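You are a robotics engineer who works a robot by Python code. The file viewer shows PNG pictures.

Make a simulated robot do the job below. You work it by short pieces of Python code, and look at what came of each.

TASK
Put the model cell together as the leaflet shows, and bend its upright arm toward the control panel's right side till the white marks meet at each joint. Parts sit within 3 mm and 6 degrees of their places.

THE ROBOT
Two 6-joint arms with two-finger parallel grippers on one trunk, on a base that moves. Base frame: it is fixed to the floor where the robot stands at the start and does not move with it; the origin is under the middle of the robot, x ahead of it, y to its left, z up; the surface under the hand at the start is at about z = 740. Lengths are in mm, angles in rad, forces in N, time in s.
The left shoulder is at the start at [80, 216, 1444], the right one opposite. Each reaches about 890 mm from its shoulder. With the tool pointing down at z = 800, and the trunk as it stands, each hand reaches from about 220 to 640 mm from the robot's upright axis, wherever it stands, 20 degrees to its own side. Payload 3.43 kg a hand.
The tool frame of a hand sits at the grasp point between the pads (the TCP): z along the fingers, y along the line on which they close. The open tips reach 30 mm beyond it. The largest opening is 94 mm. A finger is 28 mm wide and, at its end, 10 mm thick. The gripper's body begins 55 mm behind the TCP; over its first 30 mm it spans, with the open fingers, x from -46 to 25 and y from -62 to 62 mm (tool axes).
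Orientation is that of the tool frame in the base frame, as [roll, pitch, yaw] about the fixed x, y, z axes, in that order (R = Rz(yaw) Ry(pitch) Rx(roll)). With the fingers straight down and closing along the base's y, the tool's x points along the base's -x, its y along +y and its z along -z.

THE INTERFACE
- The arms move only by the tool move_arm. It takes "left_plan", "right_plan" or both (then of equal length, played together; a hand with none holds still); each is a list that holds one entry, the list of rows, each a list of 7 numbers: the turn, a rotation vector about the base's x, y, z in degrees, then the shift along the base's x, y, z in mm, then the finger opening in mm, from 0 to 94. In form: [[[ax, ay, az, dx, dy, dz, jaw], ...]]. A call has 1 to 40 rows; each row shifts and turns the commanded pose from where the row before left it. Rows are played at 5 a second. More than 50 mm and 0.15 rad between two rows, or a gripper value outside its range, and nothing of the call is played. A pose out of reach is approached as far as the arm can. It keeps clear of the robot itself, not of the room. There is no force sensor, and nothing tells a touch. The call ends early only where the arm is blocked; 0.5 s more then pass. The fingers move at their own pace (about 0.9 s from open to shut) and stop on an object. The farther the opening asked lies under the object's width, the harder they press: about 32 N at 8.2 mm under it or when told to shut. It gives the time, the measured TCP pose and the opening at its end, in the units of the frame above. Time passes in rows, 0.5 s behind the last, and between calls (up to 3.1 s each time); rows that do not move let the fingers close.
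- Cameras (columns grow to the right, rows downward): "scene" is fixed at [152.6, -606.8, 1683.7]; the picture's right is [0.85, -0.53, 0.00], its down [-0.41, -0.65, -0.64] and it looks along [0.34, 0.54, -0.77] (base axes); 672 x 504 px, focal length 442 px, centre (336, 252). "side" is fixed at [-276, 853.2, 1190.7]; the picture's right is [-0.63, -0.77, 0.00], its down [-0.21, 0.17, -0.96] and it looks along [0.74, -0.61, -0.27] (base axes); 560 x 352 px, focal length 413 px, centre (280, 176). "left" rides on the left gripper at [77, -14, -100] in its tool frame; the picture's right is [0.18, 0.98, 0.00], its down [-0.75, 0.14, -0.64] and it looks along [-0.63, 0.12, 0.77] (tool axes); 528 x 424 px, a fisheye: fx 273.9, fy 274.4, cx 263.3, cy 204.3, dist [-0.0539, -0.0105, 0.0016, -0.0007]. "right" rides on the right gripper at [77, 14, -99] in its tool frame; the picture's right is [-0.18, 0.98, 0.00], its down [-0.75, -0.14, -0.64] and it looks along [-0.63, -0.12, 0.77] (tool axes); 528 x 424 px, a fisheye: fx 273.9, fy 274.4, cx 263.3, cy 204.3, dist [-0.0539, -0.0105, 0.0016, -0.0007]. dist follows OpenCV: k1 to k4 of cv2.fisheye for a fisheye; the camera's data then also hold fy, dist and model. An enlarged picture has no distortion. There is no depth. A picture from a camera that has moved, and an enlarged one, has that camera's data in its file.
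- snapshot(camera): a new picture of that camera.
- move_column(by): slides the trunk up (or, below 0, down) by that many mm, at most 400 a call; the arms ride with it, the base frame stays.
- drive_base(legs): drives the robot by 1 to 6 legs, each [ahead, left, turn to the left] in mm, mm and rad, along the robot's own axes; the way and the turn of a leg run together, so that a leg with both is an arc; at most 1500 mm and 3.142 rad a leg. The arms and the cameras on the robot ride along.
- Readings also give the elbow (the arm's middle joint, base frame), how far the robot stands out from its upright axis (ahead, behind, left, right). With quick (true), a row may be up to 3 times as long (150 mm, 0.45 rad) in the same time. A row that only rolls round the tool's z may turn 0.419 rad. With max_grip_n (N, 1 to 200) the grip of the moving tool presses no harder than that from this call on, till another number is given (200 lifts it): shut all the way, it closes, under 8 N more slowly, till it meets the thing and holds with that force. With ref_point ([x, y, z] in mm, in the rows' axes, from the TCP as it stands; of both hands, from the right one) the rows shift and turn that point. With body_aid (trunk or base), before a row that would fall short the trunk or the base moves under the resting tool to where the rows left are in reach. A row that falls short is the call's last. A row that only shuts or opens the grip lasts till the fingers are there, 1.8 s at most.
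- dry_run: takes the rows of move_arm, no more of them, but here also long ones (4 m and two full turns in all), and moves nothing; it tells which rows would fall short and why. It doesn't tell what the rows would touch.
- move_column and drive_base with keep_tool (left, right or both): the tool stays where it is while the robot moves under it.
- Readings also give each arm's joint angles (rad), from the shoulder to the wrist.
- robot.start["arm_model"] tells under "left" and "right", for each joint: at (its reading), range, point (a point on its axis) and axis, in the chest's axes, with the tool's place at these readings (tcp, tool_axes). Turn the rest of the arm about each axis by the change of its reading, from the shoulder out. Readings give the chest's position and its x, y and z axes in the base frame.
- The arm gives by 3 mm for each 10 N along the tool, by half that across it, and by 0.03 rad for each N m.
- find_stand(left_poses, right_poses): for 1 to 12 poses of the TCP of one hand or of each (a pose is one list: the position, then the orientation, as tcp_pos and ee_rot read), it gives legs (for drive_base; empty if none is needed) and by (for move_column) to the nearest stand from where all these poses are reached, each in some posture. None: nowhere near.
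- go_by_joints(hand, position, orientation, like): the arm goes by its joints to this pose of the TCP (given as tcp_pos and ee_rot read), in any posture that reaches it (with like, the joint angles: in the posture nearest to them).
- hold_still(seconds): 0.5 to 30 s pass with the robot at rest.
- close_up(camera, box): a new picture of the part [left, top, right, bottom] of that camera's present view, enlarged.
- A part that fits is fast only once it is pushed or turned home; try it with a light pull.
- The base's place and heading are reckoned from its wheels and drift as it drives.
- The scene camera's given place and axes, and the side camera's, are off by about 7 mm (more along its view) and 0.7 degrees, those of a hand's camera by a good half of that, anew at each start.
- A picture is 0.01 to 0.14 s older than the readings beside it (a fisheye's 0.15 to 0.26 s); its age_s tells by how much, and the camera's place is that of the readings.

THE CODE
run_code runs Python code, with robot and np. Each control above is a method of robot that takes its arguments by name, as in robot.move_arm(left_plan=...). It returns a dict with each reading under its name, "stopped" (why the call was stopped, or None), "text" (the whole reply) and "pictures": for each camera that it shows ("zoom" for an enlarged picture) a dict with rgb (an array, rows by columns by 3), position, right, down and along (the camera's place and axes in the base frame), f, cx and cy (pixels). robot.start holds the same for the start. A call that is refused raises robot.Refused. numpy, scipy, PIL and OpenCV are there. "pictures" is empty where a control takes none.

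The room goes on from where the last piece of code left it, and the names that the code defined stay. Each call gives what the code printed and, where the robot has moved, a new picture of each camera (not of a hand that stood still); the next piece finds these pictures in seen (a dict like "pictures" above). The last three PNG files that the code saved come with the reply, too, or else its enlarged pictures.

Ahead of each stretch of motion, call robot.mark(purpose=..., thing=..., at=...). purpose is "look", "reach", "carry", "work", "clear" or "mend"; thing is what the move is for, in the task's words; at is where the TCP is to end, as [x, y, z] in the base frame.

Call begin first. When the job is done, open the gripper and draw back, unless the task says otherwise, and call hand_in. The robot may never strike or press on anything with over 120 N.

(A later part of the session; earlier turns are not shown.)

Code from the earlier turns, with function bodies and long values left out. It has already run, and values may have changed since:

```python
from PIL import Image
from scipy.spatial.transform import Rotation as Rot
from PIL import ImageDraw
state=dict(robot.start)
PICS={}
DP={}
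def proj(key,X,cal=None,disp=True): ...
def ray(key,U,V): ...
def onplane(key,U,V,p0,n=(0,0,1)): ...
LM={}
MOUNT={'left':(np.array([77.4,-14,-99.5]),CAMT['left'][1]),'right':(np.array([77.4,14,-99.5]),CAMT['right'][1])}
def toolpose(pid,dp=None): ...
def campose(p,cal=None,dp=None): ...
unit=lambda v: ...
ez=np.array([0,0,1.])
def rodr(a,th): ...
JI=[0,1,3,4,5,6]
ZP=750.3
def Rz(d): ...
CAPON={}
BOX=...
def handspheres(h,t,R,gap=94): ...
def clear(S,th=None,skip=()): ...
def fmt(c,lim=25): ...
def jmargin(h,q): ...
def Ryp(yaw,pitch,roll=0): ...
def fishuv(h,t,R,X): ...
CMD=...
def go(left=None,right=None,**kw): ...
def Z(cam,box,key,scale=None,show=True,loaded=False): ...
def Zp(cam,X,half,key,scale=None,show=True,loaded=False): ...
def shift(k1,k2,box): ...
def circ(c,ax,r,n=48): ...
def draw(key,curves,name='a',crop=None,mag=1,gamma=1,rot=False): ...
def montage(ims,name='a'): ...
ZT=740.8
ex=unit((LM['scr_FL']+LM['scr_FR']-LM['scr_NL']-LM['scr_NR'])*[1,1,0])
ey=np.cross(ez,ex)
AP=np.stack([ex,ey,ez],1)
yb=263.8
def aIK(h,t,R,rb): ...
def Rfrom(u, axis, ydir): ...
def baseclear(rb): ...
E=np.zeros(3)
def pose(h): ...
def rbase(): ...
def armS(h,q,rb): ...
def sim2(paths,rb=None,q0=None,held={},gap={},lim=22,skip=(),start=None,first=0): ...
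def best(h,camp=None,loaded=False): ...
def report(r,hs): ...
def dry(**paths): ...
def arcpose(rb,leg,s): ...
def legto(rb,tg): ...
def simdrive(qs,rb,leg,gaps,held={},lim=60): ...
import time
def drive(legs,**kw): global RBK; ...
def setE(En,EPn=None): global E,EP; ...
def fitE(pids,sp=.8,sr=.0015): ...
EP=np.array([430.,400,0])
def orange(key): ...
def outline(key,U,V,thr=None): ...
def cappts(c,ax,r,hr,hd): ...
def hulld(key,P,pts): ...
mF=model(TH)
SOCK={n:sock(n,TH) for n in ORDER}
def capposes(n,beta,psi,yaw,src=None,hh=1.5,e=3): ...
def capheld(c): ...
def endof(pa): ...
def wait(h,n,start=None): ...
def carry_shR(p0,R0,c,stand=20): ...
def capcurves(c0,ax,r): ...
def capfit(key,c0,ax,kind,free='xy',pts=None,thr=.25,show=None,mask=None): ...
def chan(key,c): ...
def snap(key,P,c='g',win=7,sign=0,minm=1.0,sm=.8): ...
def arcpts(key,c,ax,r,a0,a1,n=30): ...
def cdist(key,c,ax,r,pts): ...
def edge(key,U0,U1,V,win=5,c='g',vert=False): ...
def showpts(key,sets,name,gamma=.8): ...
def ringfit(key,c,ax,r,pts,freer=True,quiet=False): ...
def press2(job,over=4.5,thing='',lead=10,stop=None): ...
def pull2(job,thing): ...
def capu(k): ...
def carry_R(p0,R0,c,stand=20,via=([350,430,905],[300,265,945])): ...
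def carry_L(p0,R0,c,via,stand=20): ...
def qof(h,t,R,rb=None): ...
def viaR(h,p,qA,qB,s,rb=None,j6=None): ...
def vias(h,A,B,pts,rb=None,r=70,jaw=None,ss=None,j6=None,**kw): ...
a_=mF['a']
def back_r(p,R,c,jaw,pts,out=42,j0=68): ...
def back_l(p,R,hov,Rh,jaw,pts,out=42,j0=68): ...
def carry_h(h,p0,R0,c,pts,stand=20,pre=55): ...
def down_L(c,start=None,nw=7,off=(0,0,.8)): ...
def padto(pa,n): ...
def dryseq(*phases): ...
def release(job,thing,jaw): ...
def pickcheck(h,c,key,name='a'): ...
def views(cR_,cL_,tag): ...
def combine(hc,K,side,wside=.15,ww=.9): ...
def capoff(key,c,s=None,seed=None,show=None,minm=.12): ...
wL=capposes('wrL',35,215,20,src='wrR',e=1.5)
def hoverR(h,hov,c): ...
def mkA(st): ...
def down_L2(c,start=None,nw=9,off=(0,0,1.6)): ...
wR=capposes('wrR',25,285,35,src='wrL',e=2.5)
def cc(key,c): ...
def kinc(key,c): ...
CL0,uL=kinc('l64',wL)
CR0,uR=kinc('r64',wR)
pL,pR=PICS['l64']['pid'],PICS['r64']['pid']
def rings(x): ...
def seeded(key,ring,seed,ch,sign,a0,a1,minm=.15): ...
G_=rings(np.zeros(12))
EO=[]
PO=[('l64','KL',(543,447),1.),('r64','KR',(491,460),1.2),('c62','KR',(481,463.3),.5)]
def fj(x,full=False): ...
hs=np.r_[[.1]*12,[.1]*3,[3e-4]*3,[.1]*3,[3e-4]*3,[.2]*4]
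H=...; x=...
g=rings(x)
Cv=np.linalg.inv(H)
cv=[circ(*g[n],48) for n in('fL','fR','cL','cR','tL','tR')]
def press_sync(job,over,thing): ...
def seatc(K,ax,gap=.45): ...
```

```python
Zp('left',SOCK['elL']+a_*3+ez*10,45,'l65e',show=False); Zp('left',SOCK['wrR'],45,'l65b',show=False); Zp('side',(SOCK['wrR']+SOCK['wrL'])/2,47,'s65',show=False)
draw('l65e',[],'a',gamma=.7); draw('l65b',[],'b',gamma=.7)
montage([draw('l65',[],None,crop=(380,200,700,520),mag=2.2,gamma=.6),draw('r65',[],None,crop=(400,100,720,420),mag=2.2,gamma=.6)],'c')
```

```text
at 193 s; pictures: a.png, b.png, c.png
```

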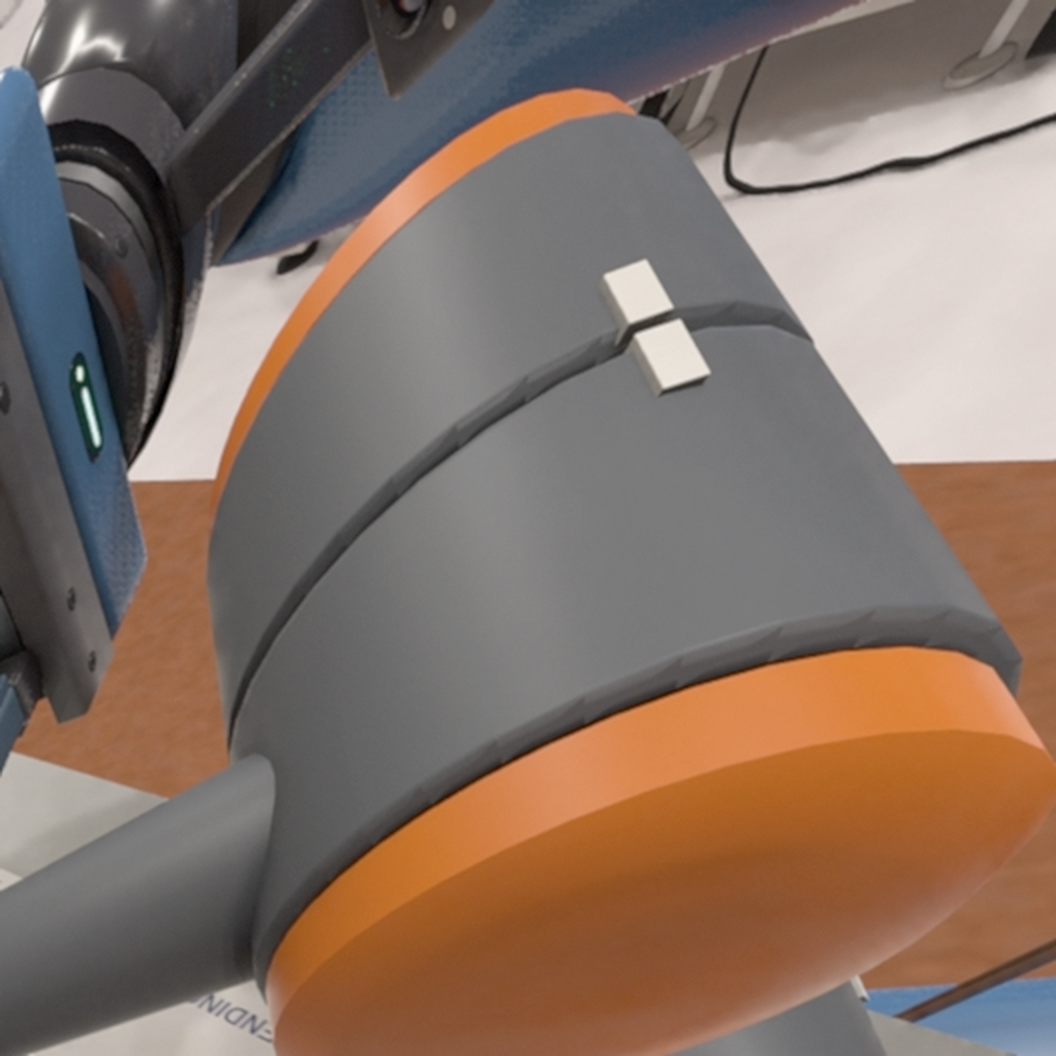

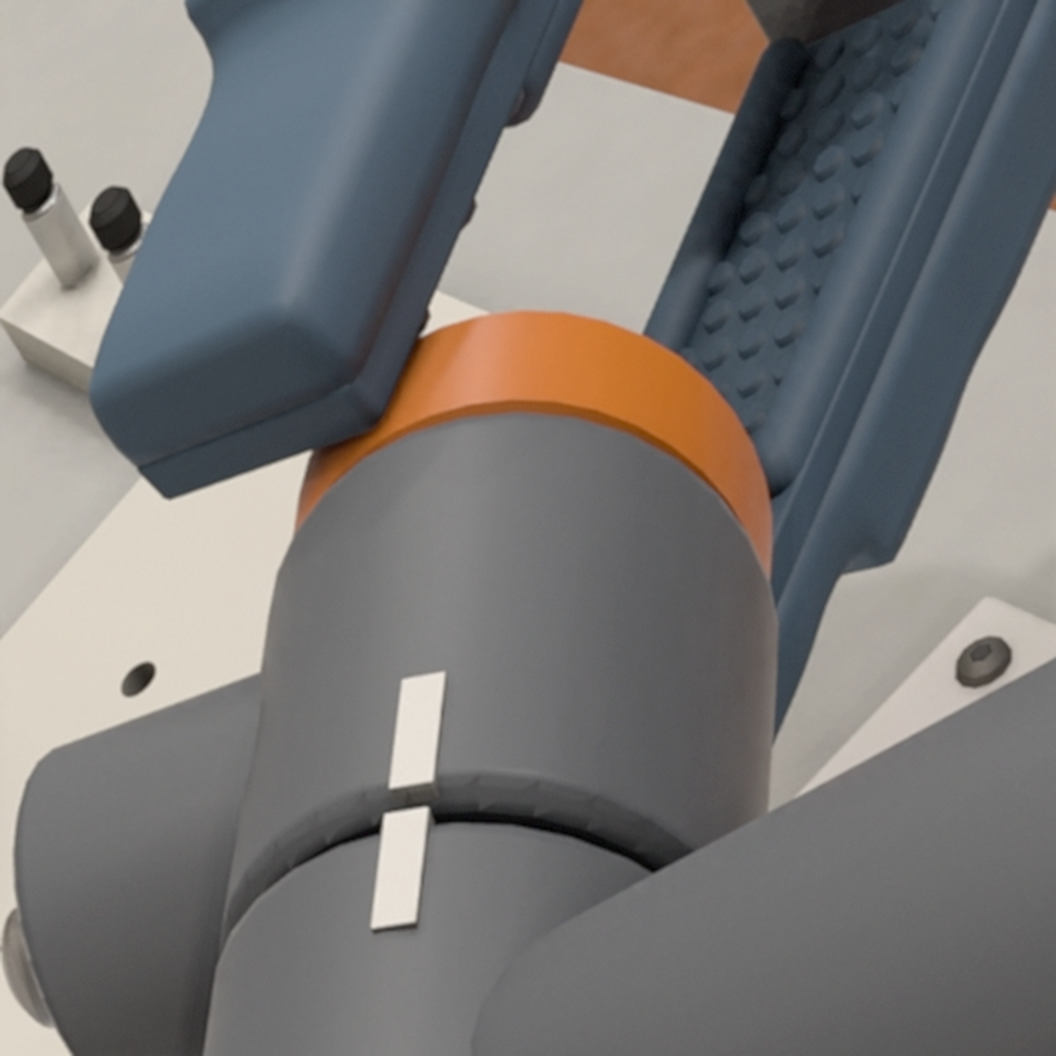

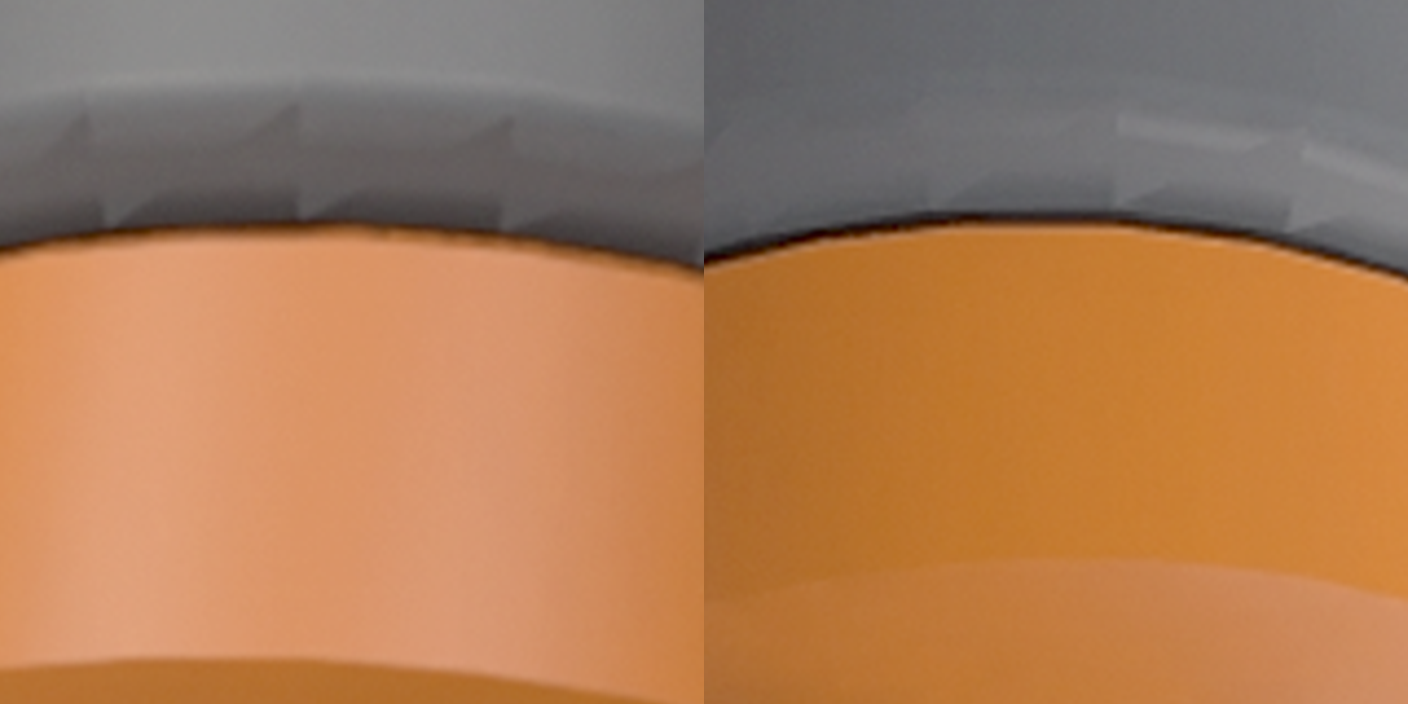

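```python
print(BOX['block'],BOX['wall'],BOX['panel'],BOX['post'],BOX['leaflet'],BOX['lfoot'],BOX['kbm'],BOX['table'],sep='\n')
bc=BOX['block'][0]
Zp('side',bc,46,'s66',show=False); draw('s66',[],'a',crop=(380,230,740,470),mag=3.5,gamma=.55)
print(fishuv('left',*pose('left'),bc),fishuv('right',*pose('right'),bc))
Zp('left',bc,45,'l66',show=False); draw('l66',[bc[None]],'b',gamma=.55)
for k in PICS:
    try:
        uv=proj(k,bc)[0]; pos,A=campose(PICS[k],None,DP); H_,W_=PICS[k]['rgb'].shape[:2]; s=PICS[k]['scale']
        if (bc-pos)@A[:,2]>0 and 0<uv[0]<W_*s and 0<uv[1]<H_*s and PICS[k]['cam'] in MOUNT: print(k,uv.round(),round(np.linalg.norm(bc-pos)),round(PICS[k]['f']*s/np.linalg.norm(bc-pos),1),pos.round())
    except Exception as e: pass
```

```text
(array([847.9, 106.4, 757.6]), array([[ 0.97,  0.22,  0.  ],
       [-0.22,  0.97,  0.  ],
       [ 0.  ,  0.  ,  1.  ]]), array([13. , 24. , 15.5]))
(array([1008.2,  114. , 1002.6]), array([[ 0.99, -0.13,  0.  ],
       [ 0.13,  0.99,  0.  ],
       [ 0.  ,  0.  ,  1.  ]]), array([ 100, 2000, 1000]))
(array([641.46, 141.94, 949.91]), array([[ 0.98,  0.22,  0.  ],
       [-0.22,  0.98,  0.  ],
       [ 0.  ,  0.  ,  1.  ]]), array([17. , 77.5, 98. ]))
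(array([642.07, 141.84, 803.13]), array([[ 0.98,  0.22,  0.  ],
       [-0.22,  0.98,  0.  ],
       [ 0.  , -0.  ,  1.  ]]), array([11, 23, 52]))
(array([ 777.21, -174.09,  865.74]), array([[ 0.55, -0.14, -0.82],
       [ 0.08,  0.99, -0.12],
       [ 0.83, -0.  ,  0.56]]), array([152, 210,   4]))
(array([ 788.79, -173.53,  743.1 ]), array([[ 0.99, -0.13,  0.  ],
       [ 0.13,  0.99,  0.  ],
       [ 0.  ,  0.  ,  1.  ]]), array([ 97, 210,   3]))
(array([616.42, 126.89, 921.18]), array([[ 0.98,  0.22,  0.  ],
       [-0.22,  0.98,  0.  ],
       [ 0.  ,  0.  ,  1.  ]]), array([ 4.7, 41.5, 27.6]))
(array([575.2, 214. , 722.6]), array([[ 0.99, -0.13,  0.  ],
       [ 0.13,  0.99,  0.  ],
       [ 0.  ,  0.  ,  1.  ]]), array([312. , 690. ,  19.5]))
[[129.32 276.56]] [[250.36 192.41]]
l0_b [626. 203.] 585 0.7 [ 439.  359. 1090.]
l0_g [131. 504.] 585 0.9 [ 439.  359. 1090.]
r0_g [862. 409.] 518 1.1 [ 539. -128. 1101.]
r10b [395. 901.] 582 0.6 [ 426. -281.  858.]
r31b [503. 488.] 604 0.4 [ 386.  122. 1145.]
r40b [845. 264.] 770 0.5 [ 338.  535. 1145.]
r41w [793. 691.] 603 0.4 [531. 602. 887.]
r64 [445. 881.] 558 3.0 [331. 142. 965.]
r65 [ 404. 1019.] 545 5.5 [347. 162. 965.]
l66 [645. 440.] 468 4.1 [ 528.  313. 1029.]
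at 193 s; pictures: a.png, b.png
```

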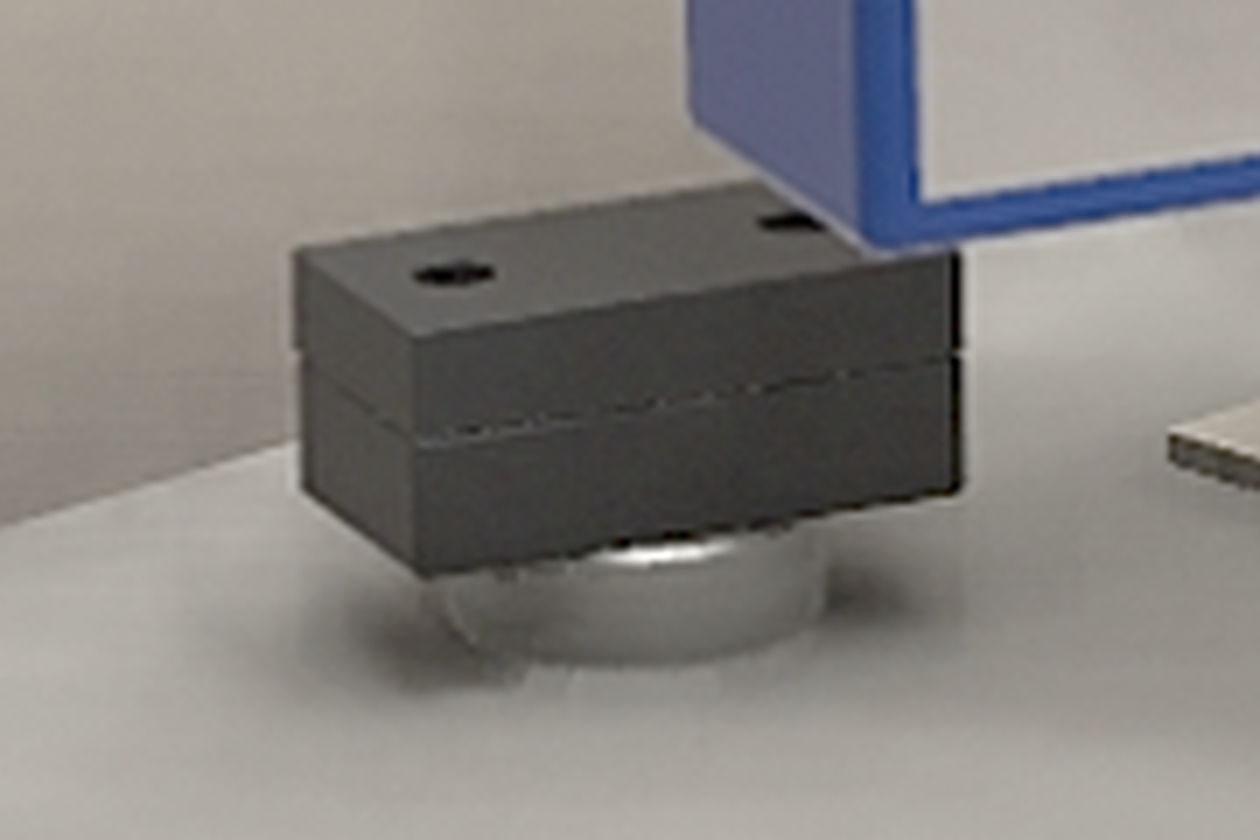

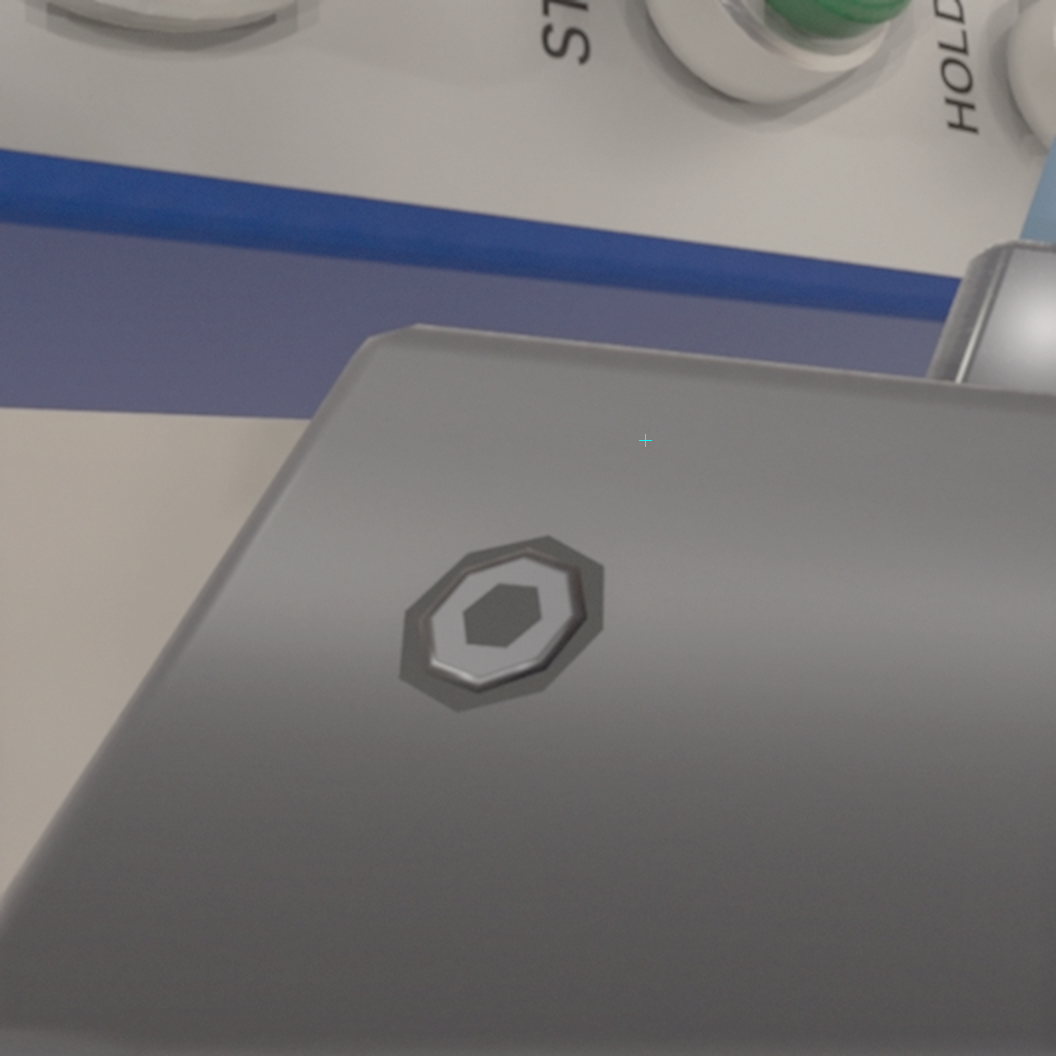

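```python
def blockpts(x):
    cx,cy,yw,L,Wd,H,hc,rc,hs=x[:9]; A=Rz(yw); o=np.array([cx,cy,ZT]); P=lambda u,v,z: o+A@[u,v,z]
    d={}
    for n,(u,v) in dict(NL=(-1,1),FL=(1,1),NR=(-1,-1),FR=(1,-1)).items():
        d['t'+n]=P(u*Wd/2,v*L/2,H); d['b'+n]=P(u*(Wd/2-.3),v*(L/2-.3),hc); d['s'+n]=P(u*Wd/2,v*L/2,H-x[9])
    d['hL']=P(0,hs,H); d['hR']=P(0,-hs,H); return d
ob_={'tNL':(412,337),'tFL':(292,248),'bNL':(420,580),'bFL':(302,490),'bNR':(960,492),'sNL':(414,444),'sFL':(294,349),'sNR':(964,351),'hL':(454,273),'hR':(797,221)}
cp=np.array([(445,598),(480,642),(560,662),(640,668),(740,655),(805,630),(828,590)])/3.5+[380,230]
def fb(x):
    d=blockpts(x); return np.r_[np.concatenate([(proj('s66',d[n])[0]-(np.array(p)/3.5+[380,230]))/.7 for n,p in ob_.items()]),cdist('s66',np.array([x[0],x[1],ZT]),ez,x[7],cp)/1.]
xb=np.array([847,106,-13,48,25,31,9,13,15,9.])
for it in range(8):
    r0=fb(xb); J=np.stack([(fb(xb+np.eye(10)[i]*.1)-fb(xb-np.eye(10)[i]*.1))/.2 for i in range(10)],1); xb=xb-np.linalg.solve(J.T@J+1e-3*np.eye(10),J.T@r0)
print(xb,np.sqrt(np.mean(r0**2)),np.sqrt(np.diag(np.linalg.inv(J.T@J))),'plate',np.r_[xb[:2],0]@AP)
def bedges(x):
    d=blockpts(x); return [np.linspace(d[a+p],d[b+q],12) for a,b,p,q in[('t','t','NL','FL'),('t','t','FL','FR'),('t','t','FR','NR'),('t','t','NR','NL'),('b','b','NL','FL'),('b','b','NR','NL'),('t','b','NL','NL'),('t','b','FL','FL'),('t','b','NR','NR')]]+[circ(np.array([x[0],x[1],ZT]),ez,x[7],24)]
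ims=[]
for k in('l0_b','l0_g','r0_g','r31b','r40b','r41w'):
    u,v=proj(k,bc)[0]; hh=45*PICS[k]['f']*PICS[k]['scale']/np.linalg.norm(bc-campose(PICS[k],None,DP)[0]); hh=max(hh,30); im=draw(k,[],None,gamma=.6); sc_=450/(2*hh)
    im=im.crop((int(u-hh),int(v-hh),int(u-hh)+int(2*hh),int(v-hh)+int(2*hh))); sc_=450/im.width; im=im.resize((450,450),Image.LANCZOS); d=ImageDraw.Draw(im)
    for C in bedges(xb):
        for a,b in (proj(k,C)-[int(u-hh),int(v-hh)])*sc_: d.ellipse([a-1,b-1,a+1,b+1],fill=(0,255,0))
    ims.append(im)
montage(ims[:3],'a'); montage(ims[3:],'b')
```

```text
[851.56 103.82 -11.39  47.34  26.    30.02   9.53  15.62  14.86   8.73] 0.7358953419300579 [0.35 0.24 0.34 0.18 0.36 0.17 0.18 0.19 0.15 0.16] plate [857.85  -6.06   0.  ]
at 193 s; pictures: a.png, b.png
```

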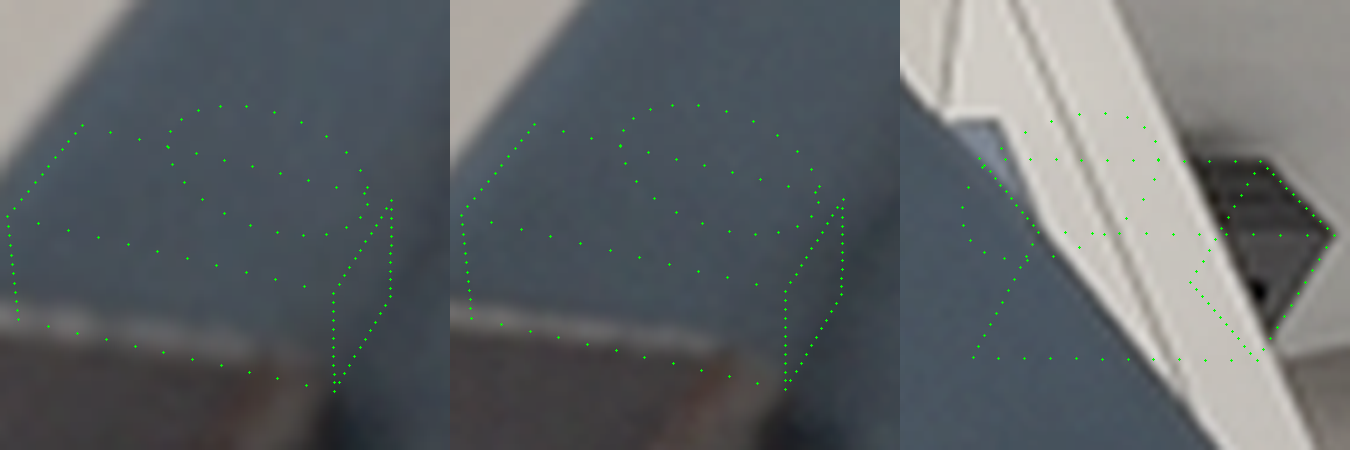

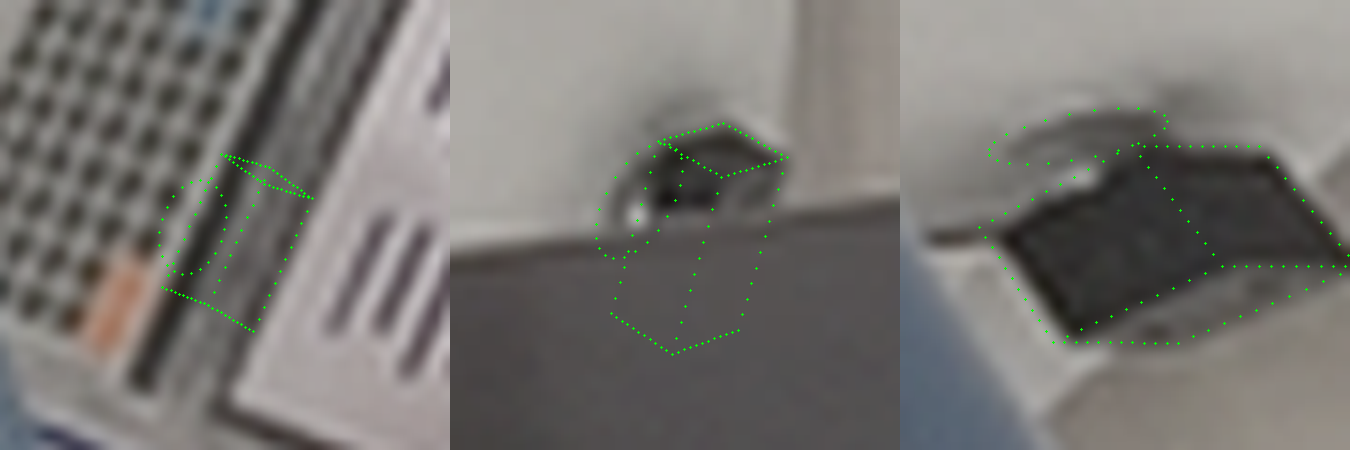

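```python
Z('scene',[0,0,672,504],'c67',scale=2,show=False); Z('side',[0,0,560,352],'s67',show=False); Z('scene',[0,150,300,420],'c67b',show=False)
draw('c67',[],'a',gamma=.8); draw('c67b',[],'b',gamma=.8); draw('s67',[],'c',gamma=.8); print(state['stands out'],rbase())
```

```text
[717.0, 365.0, 346.0, 427.0] (np.float64(-64.90480158138843), np.float64(517.1039675583945), np.float64(-0.2597680236597017), 1278.9)
at 193 s; pictures: a.png, b.png, c.png
```

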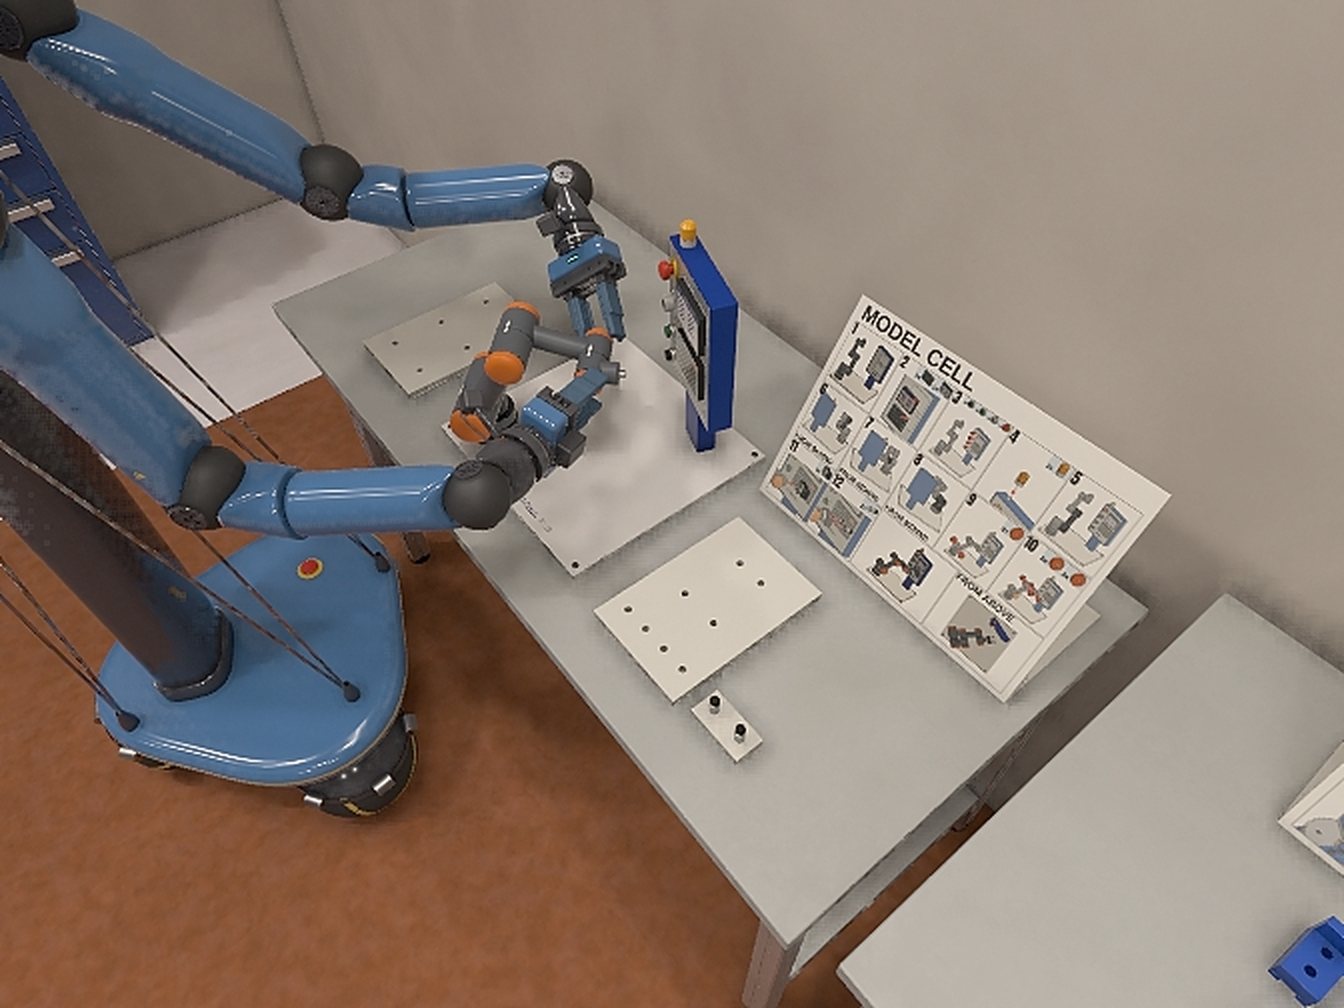

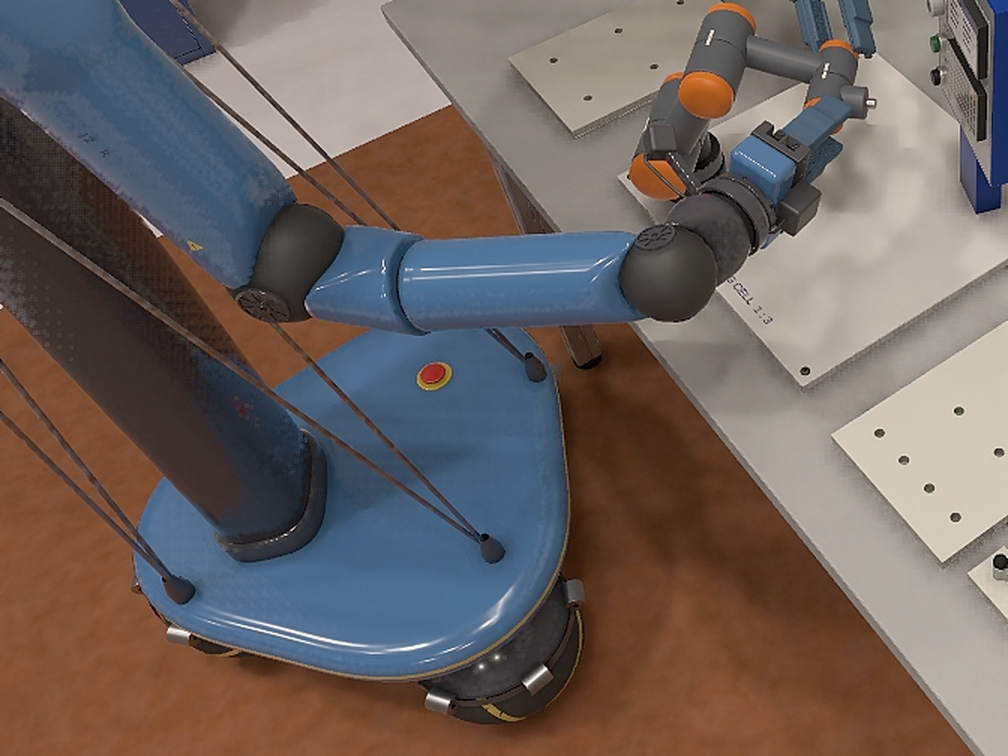

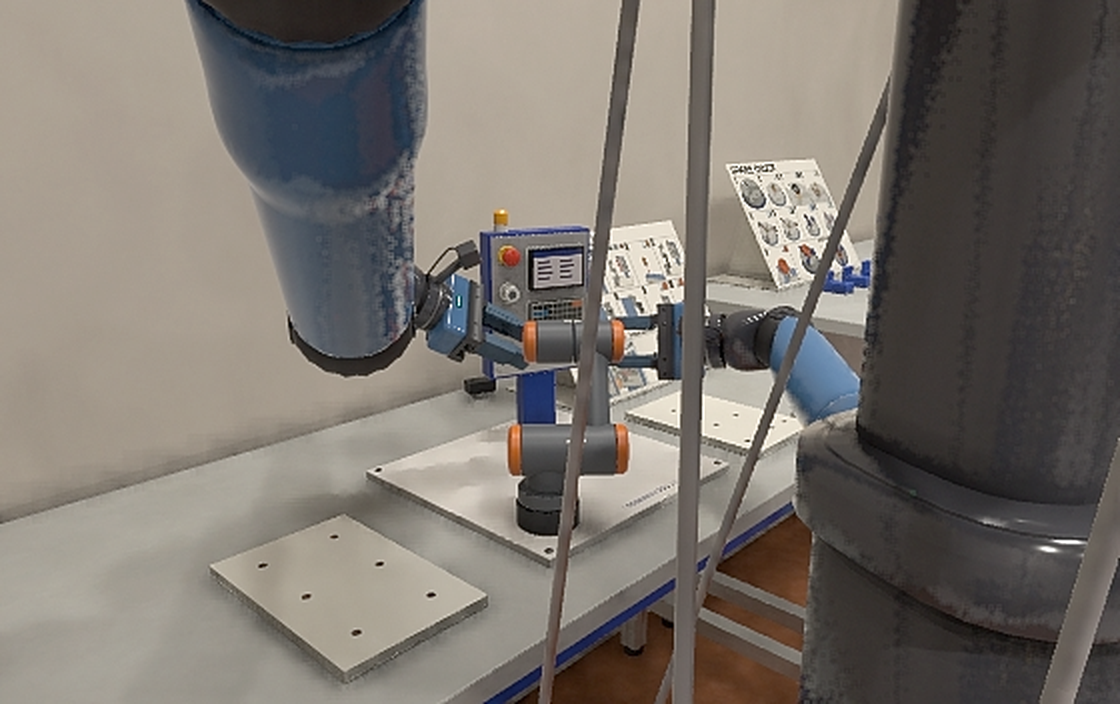

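```python
rb=rbase(); Rb=rodr(ez,rb[2]); ob0=np.array([rb[0],rb[1],0]); toR=lambda P: Rb.T@(P-ob0)
for uv in[(337,181),(370,211),(405,244)]: print('wall',onplane('c67',*uv,0)@AP)
print('table far edge',[(onplane('c67',*uv,ZT)@AP).round() for uv in[(760,315),(820,360),(1148,610)]],[(onplane('s67',*uv,ZT)@AP).round() for uv in[(0,521),(400,410)]])
print('front edge',[(onplane('c67',*uv,ZT)@AP).round() for uv in[(273,304),(560,665),(788,947)]])
def planeof(k,p,q):
    o,d1=ray(k,*p); _,d2=ray(k,*q); n=unit(np.cross(d1,d2)); return n,n@o
def line2(A,B,zs=(330,500,740,1000,1200)):
    return [toR(np.linalg.solve(np.array([A[0],B[0],ez]),[A[1],B[1],z])).round() for z in zs]
side={1:planeof('s67',(630,0),(545,704)),2:planeof('s67',(703,0),(683,704)),3:planeof('s67',(888,80),(660,704))}
sc_={'RA':planeof('c67b',(482,538),(0,200)),'RB':planeof('c67b',(482,538),(275,325)),'LA':planeof('c67b',(395,230),(172,0)),'LB':planeof('c67b',(365,225),(185,68))}
for a in sc_:
    for b in side:
        L=line2(sc_[a],side[b]); 
        if 50<L[0][0]<260 and 60<abs(L[0][1])<260: print(a,b,[x.tolist() for x in L])
print('column',[toR(onplane('c67b',*uv,330)).round() for uv in[(322,470),(250,555),(218,535)]],'front of base',[toR(onplane('c67b',*uv,300)).round() for uv in[(568,470),(560,570),(440,675)]])
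BK=dict(c=np.array([851.0,104.2,ZT]),yaw=-11.4,L=47.3,W=26.,H=30.,hc=9.5,rc=15.3)
BOX['block']=(BK['c']+ez*15,Rz(BK['yaw']),np.array([13,23.7,15.]))
def toK(t,R):  # world -> reckoned
    Ri=rodr(ez,-E[2]); return np.r_[Ri@(t-EP-[E[0],E[1],0])+EP,Rot.from_matrix(Ri@R).as_euler('xyz')].tolist()
for beta in(0,20):
    Rg=Ryp(BK['yaw'],90-beta,180); print(Rg.round(2)); tg=BK['c']+ez*15-Rg[:,2]*30
    for h in('left','right'):
        try: print(beta,h,robot.find_stand(**{h+'_poses':[toK(tg,Rg)]})['text'])
        except Exception as e: print(e)
```

```text
wall [ 927.71 2424.96    0.  ]
wall [ 932.96 2170.18    0.  ]
wall [ 934.93 1915.28    0.  ]
table far edge [array([926., 228., 741.]), array([924.,  83., 741.]), array([ 911., -512.,  741.])] [array([920., 688., 741.]), array([900., 131., 741.])]
front edge [array([297., 779., 741.]), array([ 293., -117.,  741.]), array([ 294., -516.,  741.])]
LA 1 [[205.0, 109.0, 330.0], [163.0, 111.0, 500.0], [103.0, 114.0, 740.0], [38.0, 117.0, 1000.0], [-12.0, 120.0, 1200.0]]
LA 3 [[218.0, 87.0, 330.0], [202.0, 40.0, 500.0], [181.0, -27.0, 740.0], [157.0, -100.0, 1000.0], [139.0, -156.0, 1200.0]]
LB 1 [[201.0, 112.0, 330.0], [139.0, 124.0, 500.0], [52.0, 141.0, 740.0], [-43.0, 160.0, 1000.0], [-116.0, 175.0, 1200.0]]
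LB 3 [[215.0, 90.0, 330.0], [177.0, 64.0, 500.0], [124.0, 28.0, 740.0], [67.0, -11.0, 1000.0], [23.0, -42.0, 1200.0]]
column [array([-40., -15., 330.]), array([-121., -115.,  330.]), array([-160.,  -75.,  330.])] front of base [array([256., -83., 300.]), array([ 234., -225.,  300.]), array([  89., -320.,  300.])]
[[ 0.98 -0.2   0.  ]
 [-0.2  -0.98 -0.  ]
 [ 0.    0.   -1.  ]]
0 left legs: [[300.0, -450.0, 0.0], [0.0, 0.0, -0.524]]
by: -100.0
0 right legs: [[300.0, -375.0, 0.0], [0.0, 0.0, 1.047]]
by: -100.0
[[ 0.92 -0.2   0.34]
 [-0.19 -0.98 -0.07]
 [ 0.34  0.   -0.94]]
20 left legs: [[225.0, -225.0, 0.0], [0.0, 0.0, -0.524]]
by: -200.0
20 right legs: [[225.0, -150.0, 0.0], [0.0, 0.0, 0.524]]
by: -200.0
at 193 s; pictures: scene, side
```

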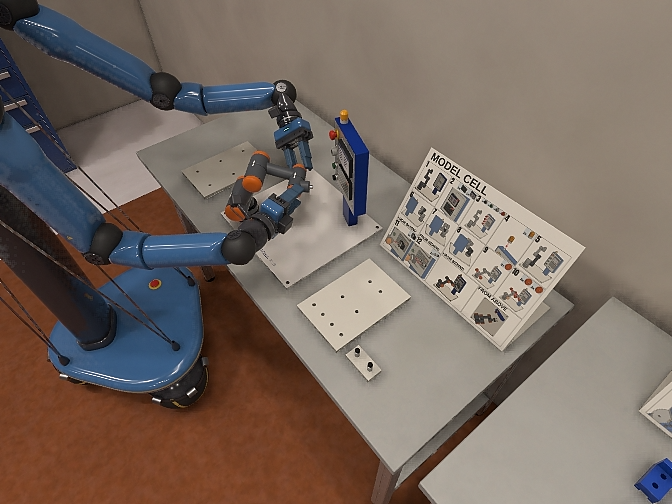

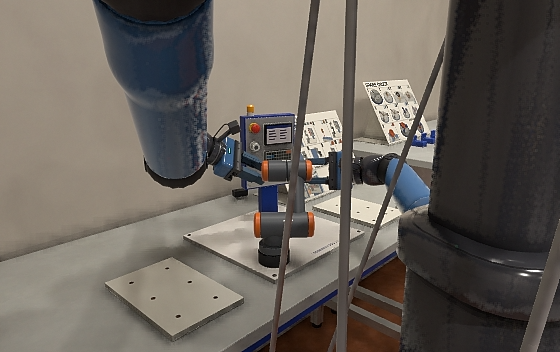

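```python
def planeR(P,rb_):
    Rb=rodr(ez,rb_[2]); return Rb.T@P[0],P[1]-P[0]@np.array([rb_[0],rb_[1],0])
def l3(A,B,zs=(330,500,700,1000,1200)): return [np.linalg.solve(np.array([A[0],B[0],ez]),[A[1],B[1],z]).round().tolist() for z in zs]
old={'RA':planeof('c67',(520,903),(0,718)),'RB':planeof('c67',(520,900),(210,660))}
for n in old: print(n,l3(old[n],planeR(sc_[n],rb)))
for a in sc_:
    for b in side: print(a,b,l3(planeR(sc_[a],rb),planeR(side[b],rb)))
```

```text
RA [[185.0, -211.0, 330.0], [82.0, -147.0, 500.0], [-39.0, -71.0, 700.0], [-221.0, 43.0, 1000.0], [-342.0, 119.0, 1200.0]]
RB [[155.0, -178.0, 330.0], [125.0, -166.0, 500.0], [89.0, -152.0, 700.0], [36.0, -131.0, 1000.0], [0.0, -117.0, 1200.0]]
RA 1 [[-334.0, 398.0, 330.0], [-390.0, 407.0, 500.0], [-456.0, 418.0, 700.0], [-554.0, 434.0, 1000.0], [-620.0, 445.0, 1200.0]]
RA 2 [[-107.0, 132.0, 330.0], [-225.0, 214.0, 500.0], [-364.0, 310.0, 700.0], [-571.0, 454.0, 1000.0], [-710.0, 550.0, 1200.0]]
RA 3 [[-1545.0, 1817.0, 330.0], [-1513.0, 1723.0, 500.0], [-1474.0, 1612.0, 700.0], [-1417.0, 1445.0, 1000.0], [-1378.0, 1334.0, 1200.0]]
RB 1 [[-137.0, 292.0, 330.0], [-152.0, 280.0, 500.0], [-170.0, 265.0, 700.0], [-197.0, 243.0, 1000.0], [-215.0, 228.0, 1200.0]]
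RB 2 [[12.0, 52.0, 330.0], [-30.0, 84.0, 500.0], [-80.0, 121.0, 700.0], [-156.0, 176.0, 1000.0], [-206.0, 214.0, 1200.0]]
RB 3 [[-366.0, 659.0, 330.0], [-325.0, 557.0, 500.0], [-277.0, 436.0, 700.0], [-205.0, 255.0, 1000.0], [-157.0, 135.0, 1200.0]]
LA 1 [[205.0, 109.0, 330.0], [163.0, 111.0, 500.0], [113.0, 114.0, 700.0], [38.0, 117.0, 1000.0], [-12.0, 120.0, 1200.0]]
LA 2 [[367.0, -185.0, 330.0], [299.0, -136.0, 500.0], [219.0, -79.0, 700.0], [99.0, 7.0, 1000.0], [18.0, 64.0, 1200.0]]
LA 3 [[218.0, 87.0, 330.0], [202.0, 40.0, 500.0], [184.0, -16.0, 700.0], [157.0, -100.0, 1000.0], [139.0, -156.0, 1200.0]]
LB 1 [[201.0, 112.0, 330.0], [139.0, 124.0, 500.0], [66.0, 139.0, 700.0], [-43.0, 160.0, 1000.0], [-116.0, 175.0, 1200.0]]
LB 2 [[408.0, -212.0, 330.0], [310.0, -144.0, 500.0], [196.0, -64.0, 700.0], [23.0, 57.0, 1000.0], [-92.0, 137.0, 1200.0]]
LB 3 [[215.0, 90.0, 330.0], [177.0, 64.0, 500.0], [133.0, 34.0, 700.0], [67.0, -11.0, 1000.0], [23.0, -42.0, 1200.0]]
at 193 s; pictures: none, as the robot has not moved
```

```python
CAPON.update(wrL=True,wrR=True)
def cableclear(rb):
    Rb=rodr(ez,rb[2]); m=1e9
    for P,r in[((120,s*y,700),8) for s in(1,-1) for y in(110,150)]+[((-100,0,700),90),((-60,0,700),70)]:
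        m=min(m,295-(Rb@np.array(P,float)+[rb[0],rb[1],0])@ex-r)
    return m
def mkrb(px,py,hd,zc): c=ex*px+ey*py; return (c[0],c[1],np.radians(hd),zc)
def blockgraspA(beta,depth=14):
    R=Ryp(BK['yaw'],90-beta,0); return BK['c']+ez*(BK['H']-depth+14*np.sin(np.radians(beta)))-R[:,2]*30,R
t0=time.time(); found=[]
for beta in(0,10,20,30):
    tg,Rg=blockgraspA(beta); print(beta,fmt(clear(handspheres('right',tg,Rg,62)),50))
    for h in('left','right'):
        for hd in(range(-65,31,15) if h=='left' else range(-20,81,15)):
            pxm=[px for px in range(170,20,-10) if cableclear(mkrb(px,0,hd,0))>=25][0]
            for py in range(-420,461,40):
                if baseclear(mkrb(pxm,py,hd,0))<40: continue
                for zc in(1150,1200,1250,1300,1350,1400):
                    rb_=mkrb(pxm,py,hd,zc); qs=aIK(h,tg,Rg,rb_)
                    if qs is None: continue
                    q=qs[0] if qs[0][5]<0 else qs[1]
                    if q[3]<.2 or q[5]>-.25 or jmargin(h,q)<.1: continue
                    c=clear(armS(h,q,rb_)); k=min(c,key=lambda n:c[n][0]); found.append((round(c[k][0]),k,beta,h,pxm,py,hd,zc,q[JI].round(2).tolist()))
print(time.time()-t0,len(found)); found.sort(key=lambda f:-f[0])
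for h in('left','right'):
    for f in [f for f in found if f[3]==h][:14]: print(*f)
```

```text
0 wall:5(body) block:7(finger) table:15(finger) leaflet:20(wrist) lfoot:21(finger)
10 block:7(finger) table:15(finger) lfoot:24(finger) wall:25(body) leaflet:29(wrist)
20 block:7(finger) table:16(finger) lfoot:26(finger) leaflet:33(body) wall:34(finger) panel:47(cam)
30 block:7(finger) table:17(finger) lfoot:27(finger) leaflet:32(body) panel:33(cam) wall:36(finger) post:37(cam)
14.339393854141235 2811
9 panel 10 left 70 -300 -50 1200 [1.46, 0.72, 1.09, 0.12, -1.68, -0.76]
9 panel 10 left 70 -300 -50 1250 [1.46, 0.71, 0.95, 0.12, -1.53, -0.78]
9 panel 10 left 70 -300 -50 1300 [1.46, 0.74, 0.74, 0.13, -1.35, -0.8]
8 panel 10 left 70 -300 -50 1150 [1.46, 0.75, 1.19, 0.13, -1.81, -0.75]
6 panel 10 left 80 -220 -65 1250 [1.7, 0.63, 1.1, 0.12, -1.6, -0.75]
6 panel 10 left 80 -220 -65 1350 [1.7, 0.69, 0.66, 0.13, -1.23, -0.8]
5 leaflet 0 left 80 -180 -65 1350 [1.59, 0.82, 0.43, 0.0, -1.24, -0.65]
5 panel 10 left 80 -220 -65 1200 [1.7, 0.65, 1.22, 0.12, -1.74, -0.74]
5 panel 10 left 80 -220 -65 1300 [1.7, 0.63, 0.93, 0.12, -1.44, -0.77]
4 panel 0 left 80 -20 -65 1400 [1.31, 0.8, 0.28, 0.0, -1.08, -0.37]
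4 panel 10 left 80 -220 -65 1150 [1.7, 0.68, 1.31, 0.13, -1.87, -0.72]
3 leaflet 0 left 70 -300 -35 1250 [1.05, 0.85, 0.69, 0.0, -1.54, -0.64]
2 leaflet 0 left 80 -180 -65 1300 [1.59, 0.71, 0.8, 0.0, -1.51, -0.65]
2 leaflet 0 left 70 -260 -50 1300 [1.35, 0.83, 0.56, -0.0, -1.4, -0.68]
20 panel 10 right 80 -180 40 1200 [0.04, 1.02, 0.5, -0.13, -1.41, 0.87]
20 panel 10 right 70 -220 55 1250 [0.3, 0.9, 0.58, -0.13, -1.37, 0.88]
20 leaflet 10 right 70 -300 70 1250 [0.52, 0.89, 0.6, -0.14, -1.39, 0.92]
18 panel 10 right 100 -140 25 1150 [-0.21, 1.19, 0.3, -0.13, -1.38, 0.86]
18 leaflet 10 right 80 -180 40 1150 [0.04, 1.0, 0.71, -0.13, -1.59, 0.85]
18 leaflet 10 right 70 -220 55 1200 [0.3, 0.87, 0.8, -0.13, -1.56, 0.85]
18 panel 10 right 70 -260 70 1250 [0.58, 0.78, 0.83, -0.13, -1.49, 0.85]
18 panel 10 right 70 -260 70 1300 [0.58, 0.83, 0.56, -0.14, -1.28, 0.88]
17 leaflet 10 right 70 -260 70 1200 [0.58, 0.77, 0.99, -0.13, -1.64, 0.83]
16 leaflet 10 right 70 -300 70 1200 [0.52, 0.86, 0.81, -0.14, -1.57, 0.89]
15 leaflet 10 right 70 -220 55 1150 [0.3, 0.88, 0.93, -0.13, -1.7, 0.83]
15 leaflet 10 right 70 -260 70 1150 [0.58, 0.8, 1.09, -0.13, -1.78, 0.81]
13 leaflet 10 right 70 -300 70 1150 [0.52, 0.88, 0.94, -0.14, -1.71, 0.87]
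12 panel 10 right 80 -140 40 1150 [0.09, 0.9, 0.9, -0.13, -1.68, 0.78]
at 193 s; pictures: none, as the robot has not moved
```

```python
d_=mF['d']; u3=mF['u3']; FL=mF['W']+a_*(218.6-yb)+u3*35+np.array([-.06,.16,-.8]); print(FL,u3,yb)
def sidegrasp(beta,h,e):   # camera on top; lowest finger corner h above the part's base, e beyond its axis
    b=np.radians(-beta); u=np.array([np.sin(b),0,np.cos(b)]); w=np.array([np.cos(b),0,-np.sin(b)])
    return np.array([-14,0,30.])+u*h-w*e,u
def insR(u,ax):  # tool comes from the right, closing vertically
    for s in(1,-1):
        R=Rfrom(u,ax,unit(np.cross(a_,ax))*s)
        if R[:,2]@a_>0: return R
def pickR(u,az):
    for s in(0,180):
        R=Rfrom(u,-ez,Rz(az+s)@[0,1,0])
        if R[:,2]@Rz(az)[:,0]>0: return R
BS=(FL+u3*15.4,np.c_[np.cross(a_,u3),a_,u3],np.array([13,23.7,15.])); HO={'L':FL+u3*30.45+a_*14.9,'R':FL+u3*30.45-a_*14.9}
for beta in(50,55,60,65,70):
    pb,u=sidegrasp(beta,11.5,8); R=insR(u,-u3); t=FL-R@pb; Rp=pickR(u,0); tp=np.array([480,-90,ZP])-Rp@pb
    print(beta,'block',fmt(clear(handspheres('left',t,R,40),skip=('block',)),45),'|| standoff',fmt(clear(handspheres('left',t+u3*22,R,26),skip=('block',)),45),'|| pick',fmt(clear(handspheres('left',tp,Rp,40)),25))
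    pb,u=sidegrasp(beta,3,4); R=insR(u,-u3); t=HO['L']-R@pb; Rp=pickR(u,130); tp=np.r_[LM['f2_t'][:2],ZP]-Rp@pb
    print(beta,'  finger',fmt(clear(handspheres('right',t,R,22),skip=('block',)),45),'|| standoff',fmt(clear(handspheres('right',t+u3*17,R,11),skip=('block',)),45),'|| pick',fmt(clear(handspheres('right',tp,Rp,26)),25))
print(R.round(2))
```

```text
[527.85 160.49 920.03] [ 0.79 -0.61  0.01] 263.8
50 block stub:14(finger) panel:14(cam) mpin:17(finger) kbm:25(body) scm:25(body) wr:34(finger) || standoff panel:13(body) kbm:13(finger) scm:26(finger) mpin:27(finger) stub:34(finger) || pick tray:13(finger) table:24(finger)
50   finger panel:2(body) kbm:5(finger) scm:16(body) mpin:30(finger) stub:34(finger) || standoff kbm:-7(finger) panel:-2(finger) scm:23(body) mpin:44(finger) || pick ftray:5(finger) f2:6(finger) f1:11(finger) table:16(finger)
55 block stub:14(finger) mpin:16(finger) panel:23(cam) kbm:33(body) wr:34(finger) scm:34(body) || standoff kbm:17(finger) panel:20(body) mpin:27(finger) scm:29(finger) stub:33(finger) || pick tray:13(finger) table:24(finger)
55   finger panel:10(body) kbm:11(finger) scm:21(body) mpin:30(finger) stub:34(finger) || standoff kbm:-3(finger) panel:4(finger) scm:26(finger) mpin:44(finger) || pick ftray:5(finger) f2:6(finger) f1:13(finger) table:16(finger)
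60 block stub:14(finger) mpin:16(finger) panel:33(cam) wr:33(finger) kbm:41(body) scm:42(body) || standoff kbm:22(finger) mpin:27(finger) panel:28(body) scm:33(finger) stub:33(finger) || pick tray:13(finger) table:24(finger)
60   finger kbm:17(finger) panel:18(body) scm:27(body) mpin:29(finger) stub:34(finger) || standoff kbm:3(finger) panel:10(finger) scm:28(finger) mpin:43(finger) || pick ftray:5(finger) f2:6(finger) f1:15(finger) table:15(finger)
65 block stub:14(finger) mpin:16(finger) wr:33(finger) panel:42(cam) || standoff kbm:27(finger) mpin:27(finger) stub:33(finger) panel:35(finger) scm:36(finger) || pick tray:13(finger) table:24(finger)
65   finger kbm:22(finger) panel:26(body) mpin:29(finger) scm:33(body) stub:34(finger) || standoff kbm:7(finger) panel:16(finger) scm:29(finger) mpin:43(finger) || pick ftray:4(finger) f2:6(finger) table:15(finger) f1:17(finger)
70 block stub:13(finger) mpin:16(finger) wr:33(finger) || standoff mpin:27(finger) kbm:28(finger) stub:33(finger) panel:37(finger) scm:38(finger) || pick tray:13(finger) table:23(finger)
70   finger kbm:23(finger) mpin:28(finger) panel:32(finger) stub:33(finger) scm:36(finger) || standoff kbm:8(finger) panel:17(finger) scm:30(finger) mpin:43(finger) || pick ftray:4(finger) f2:6(finger) table:15(finger) f1:19(finger)
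[[ 0.95  0.    0.3 ]
 [-0.3  -0.    0.95]
 [ 0.   -1.   -0.  ]]
at 193 s; pictures: none, as the robot has not moved
```

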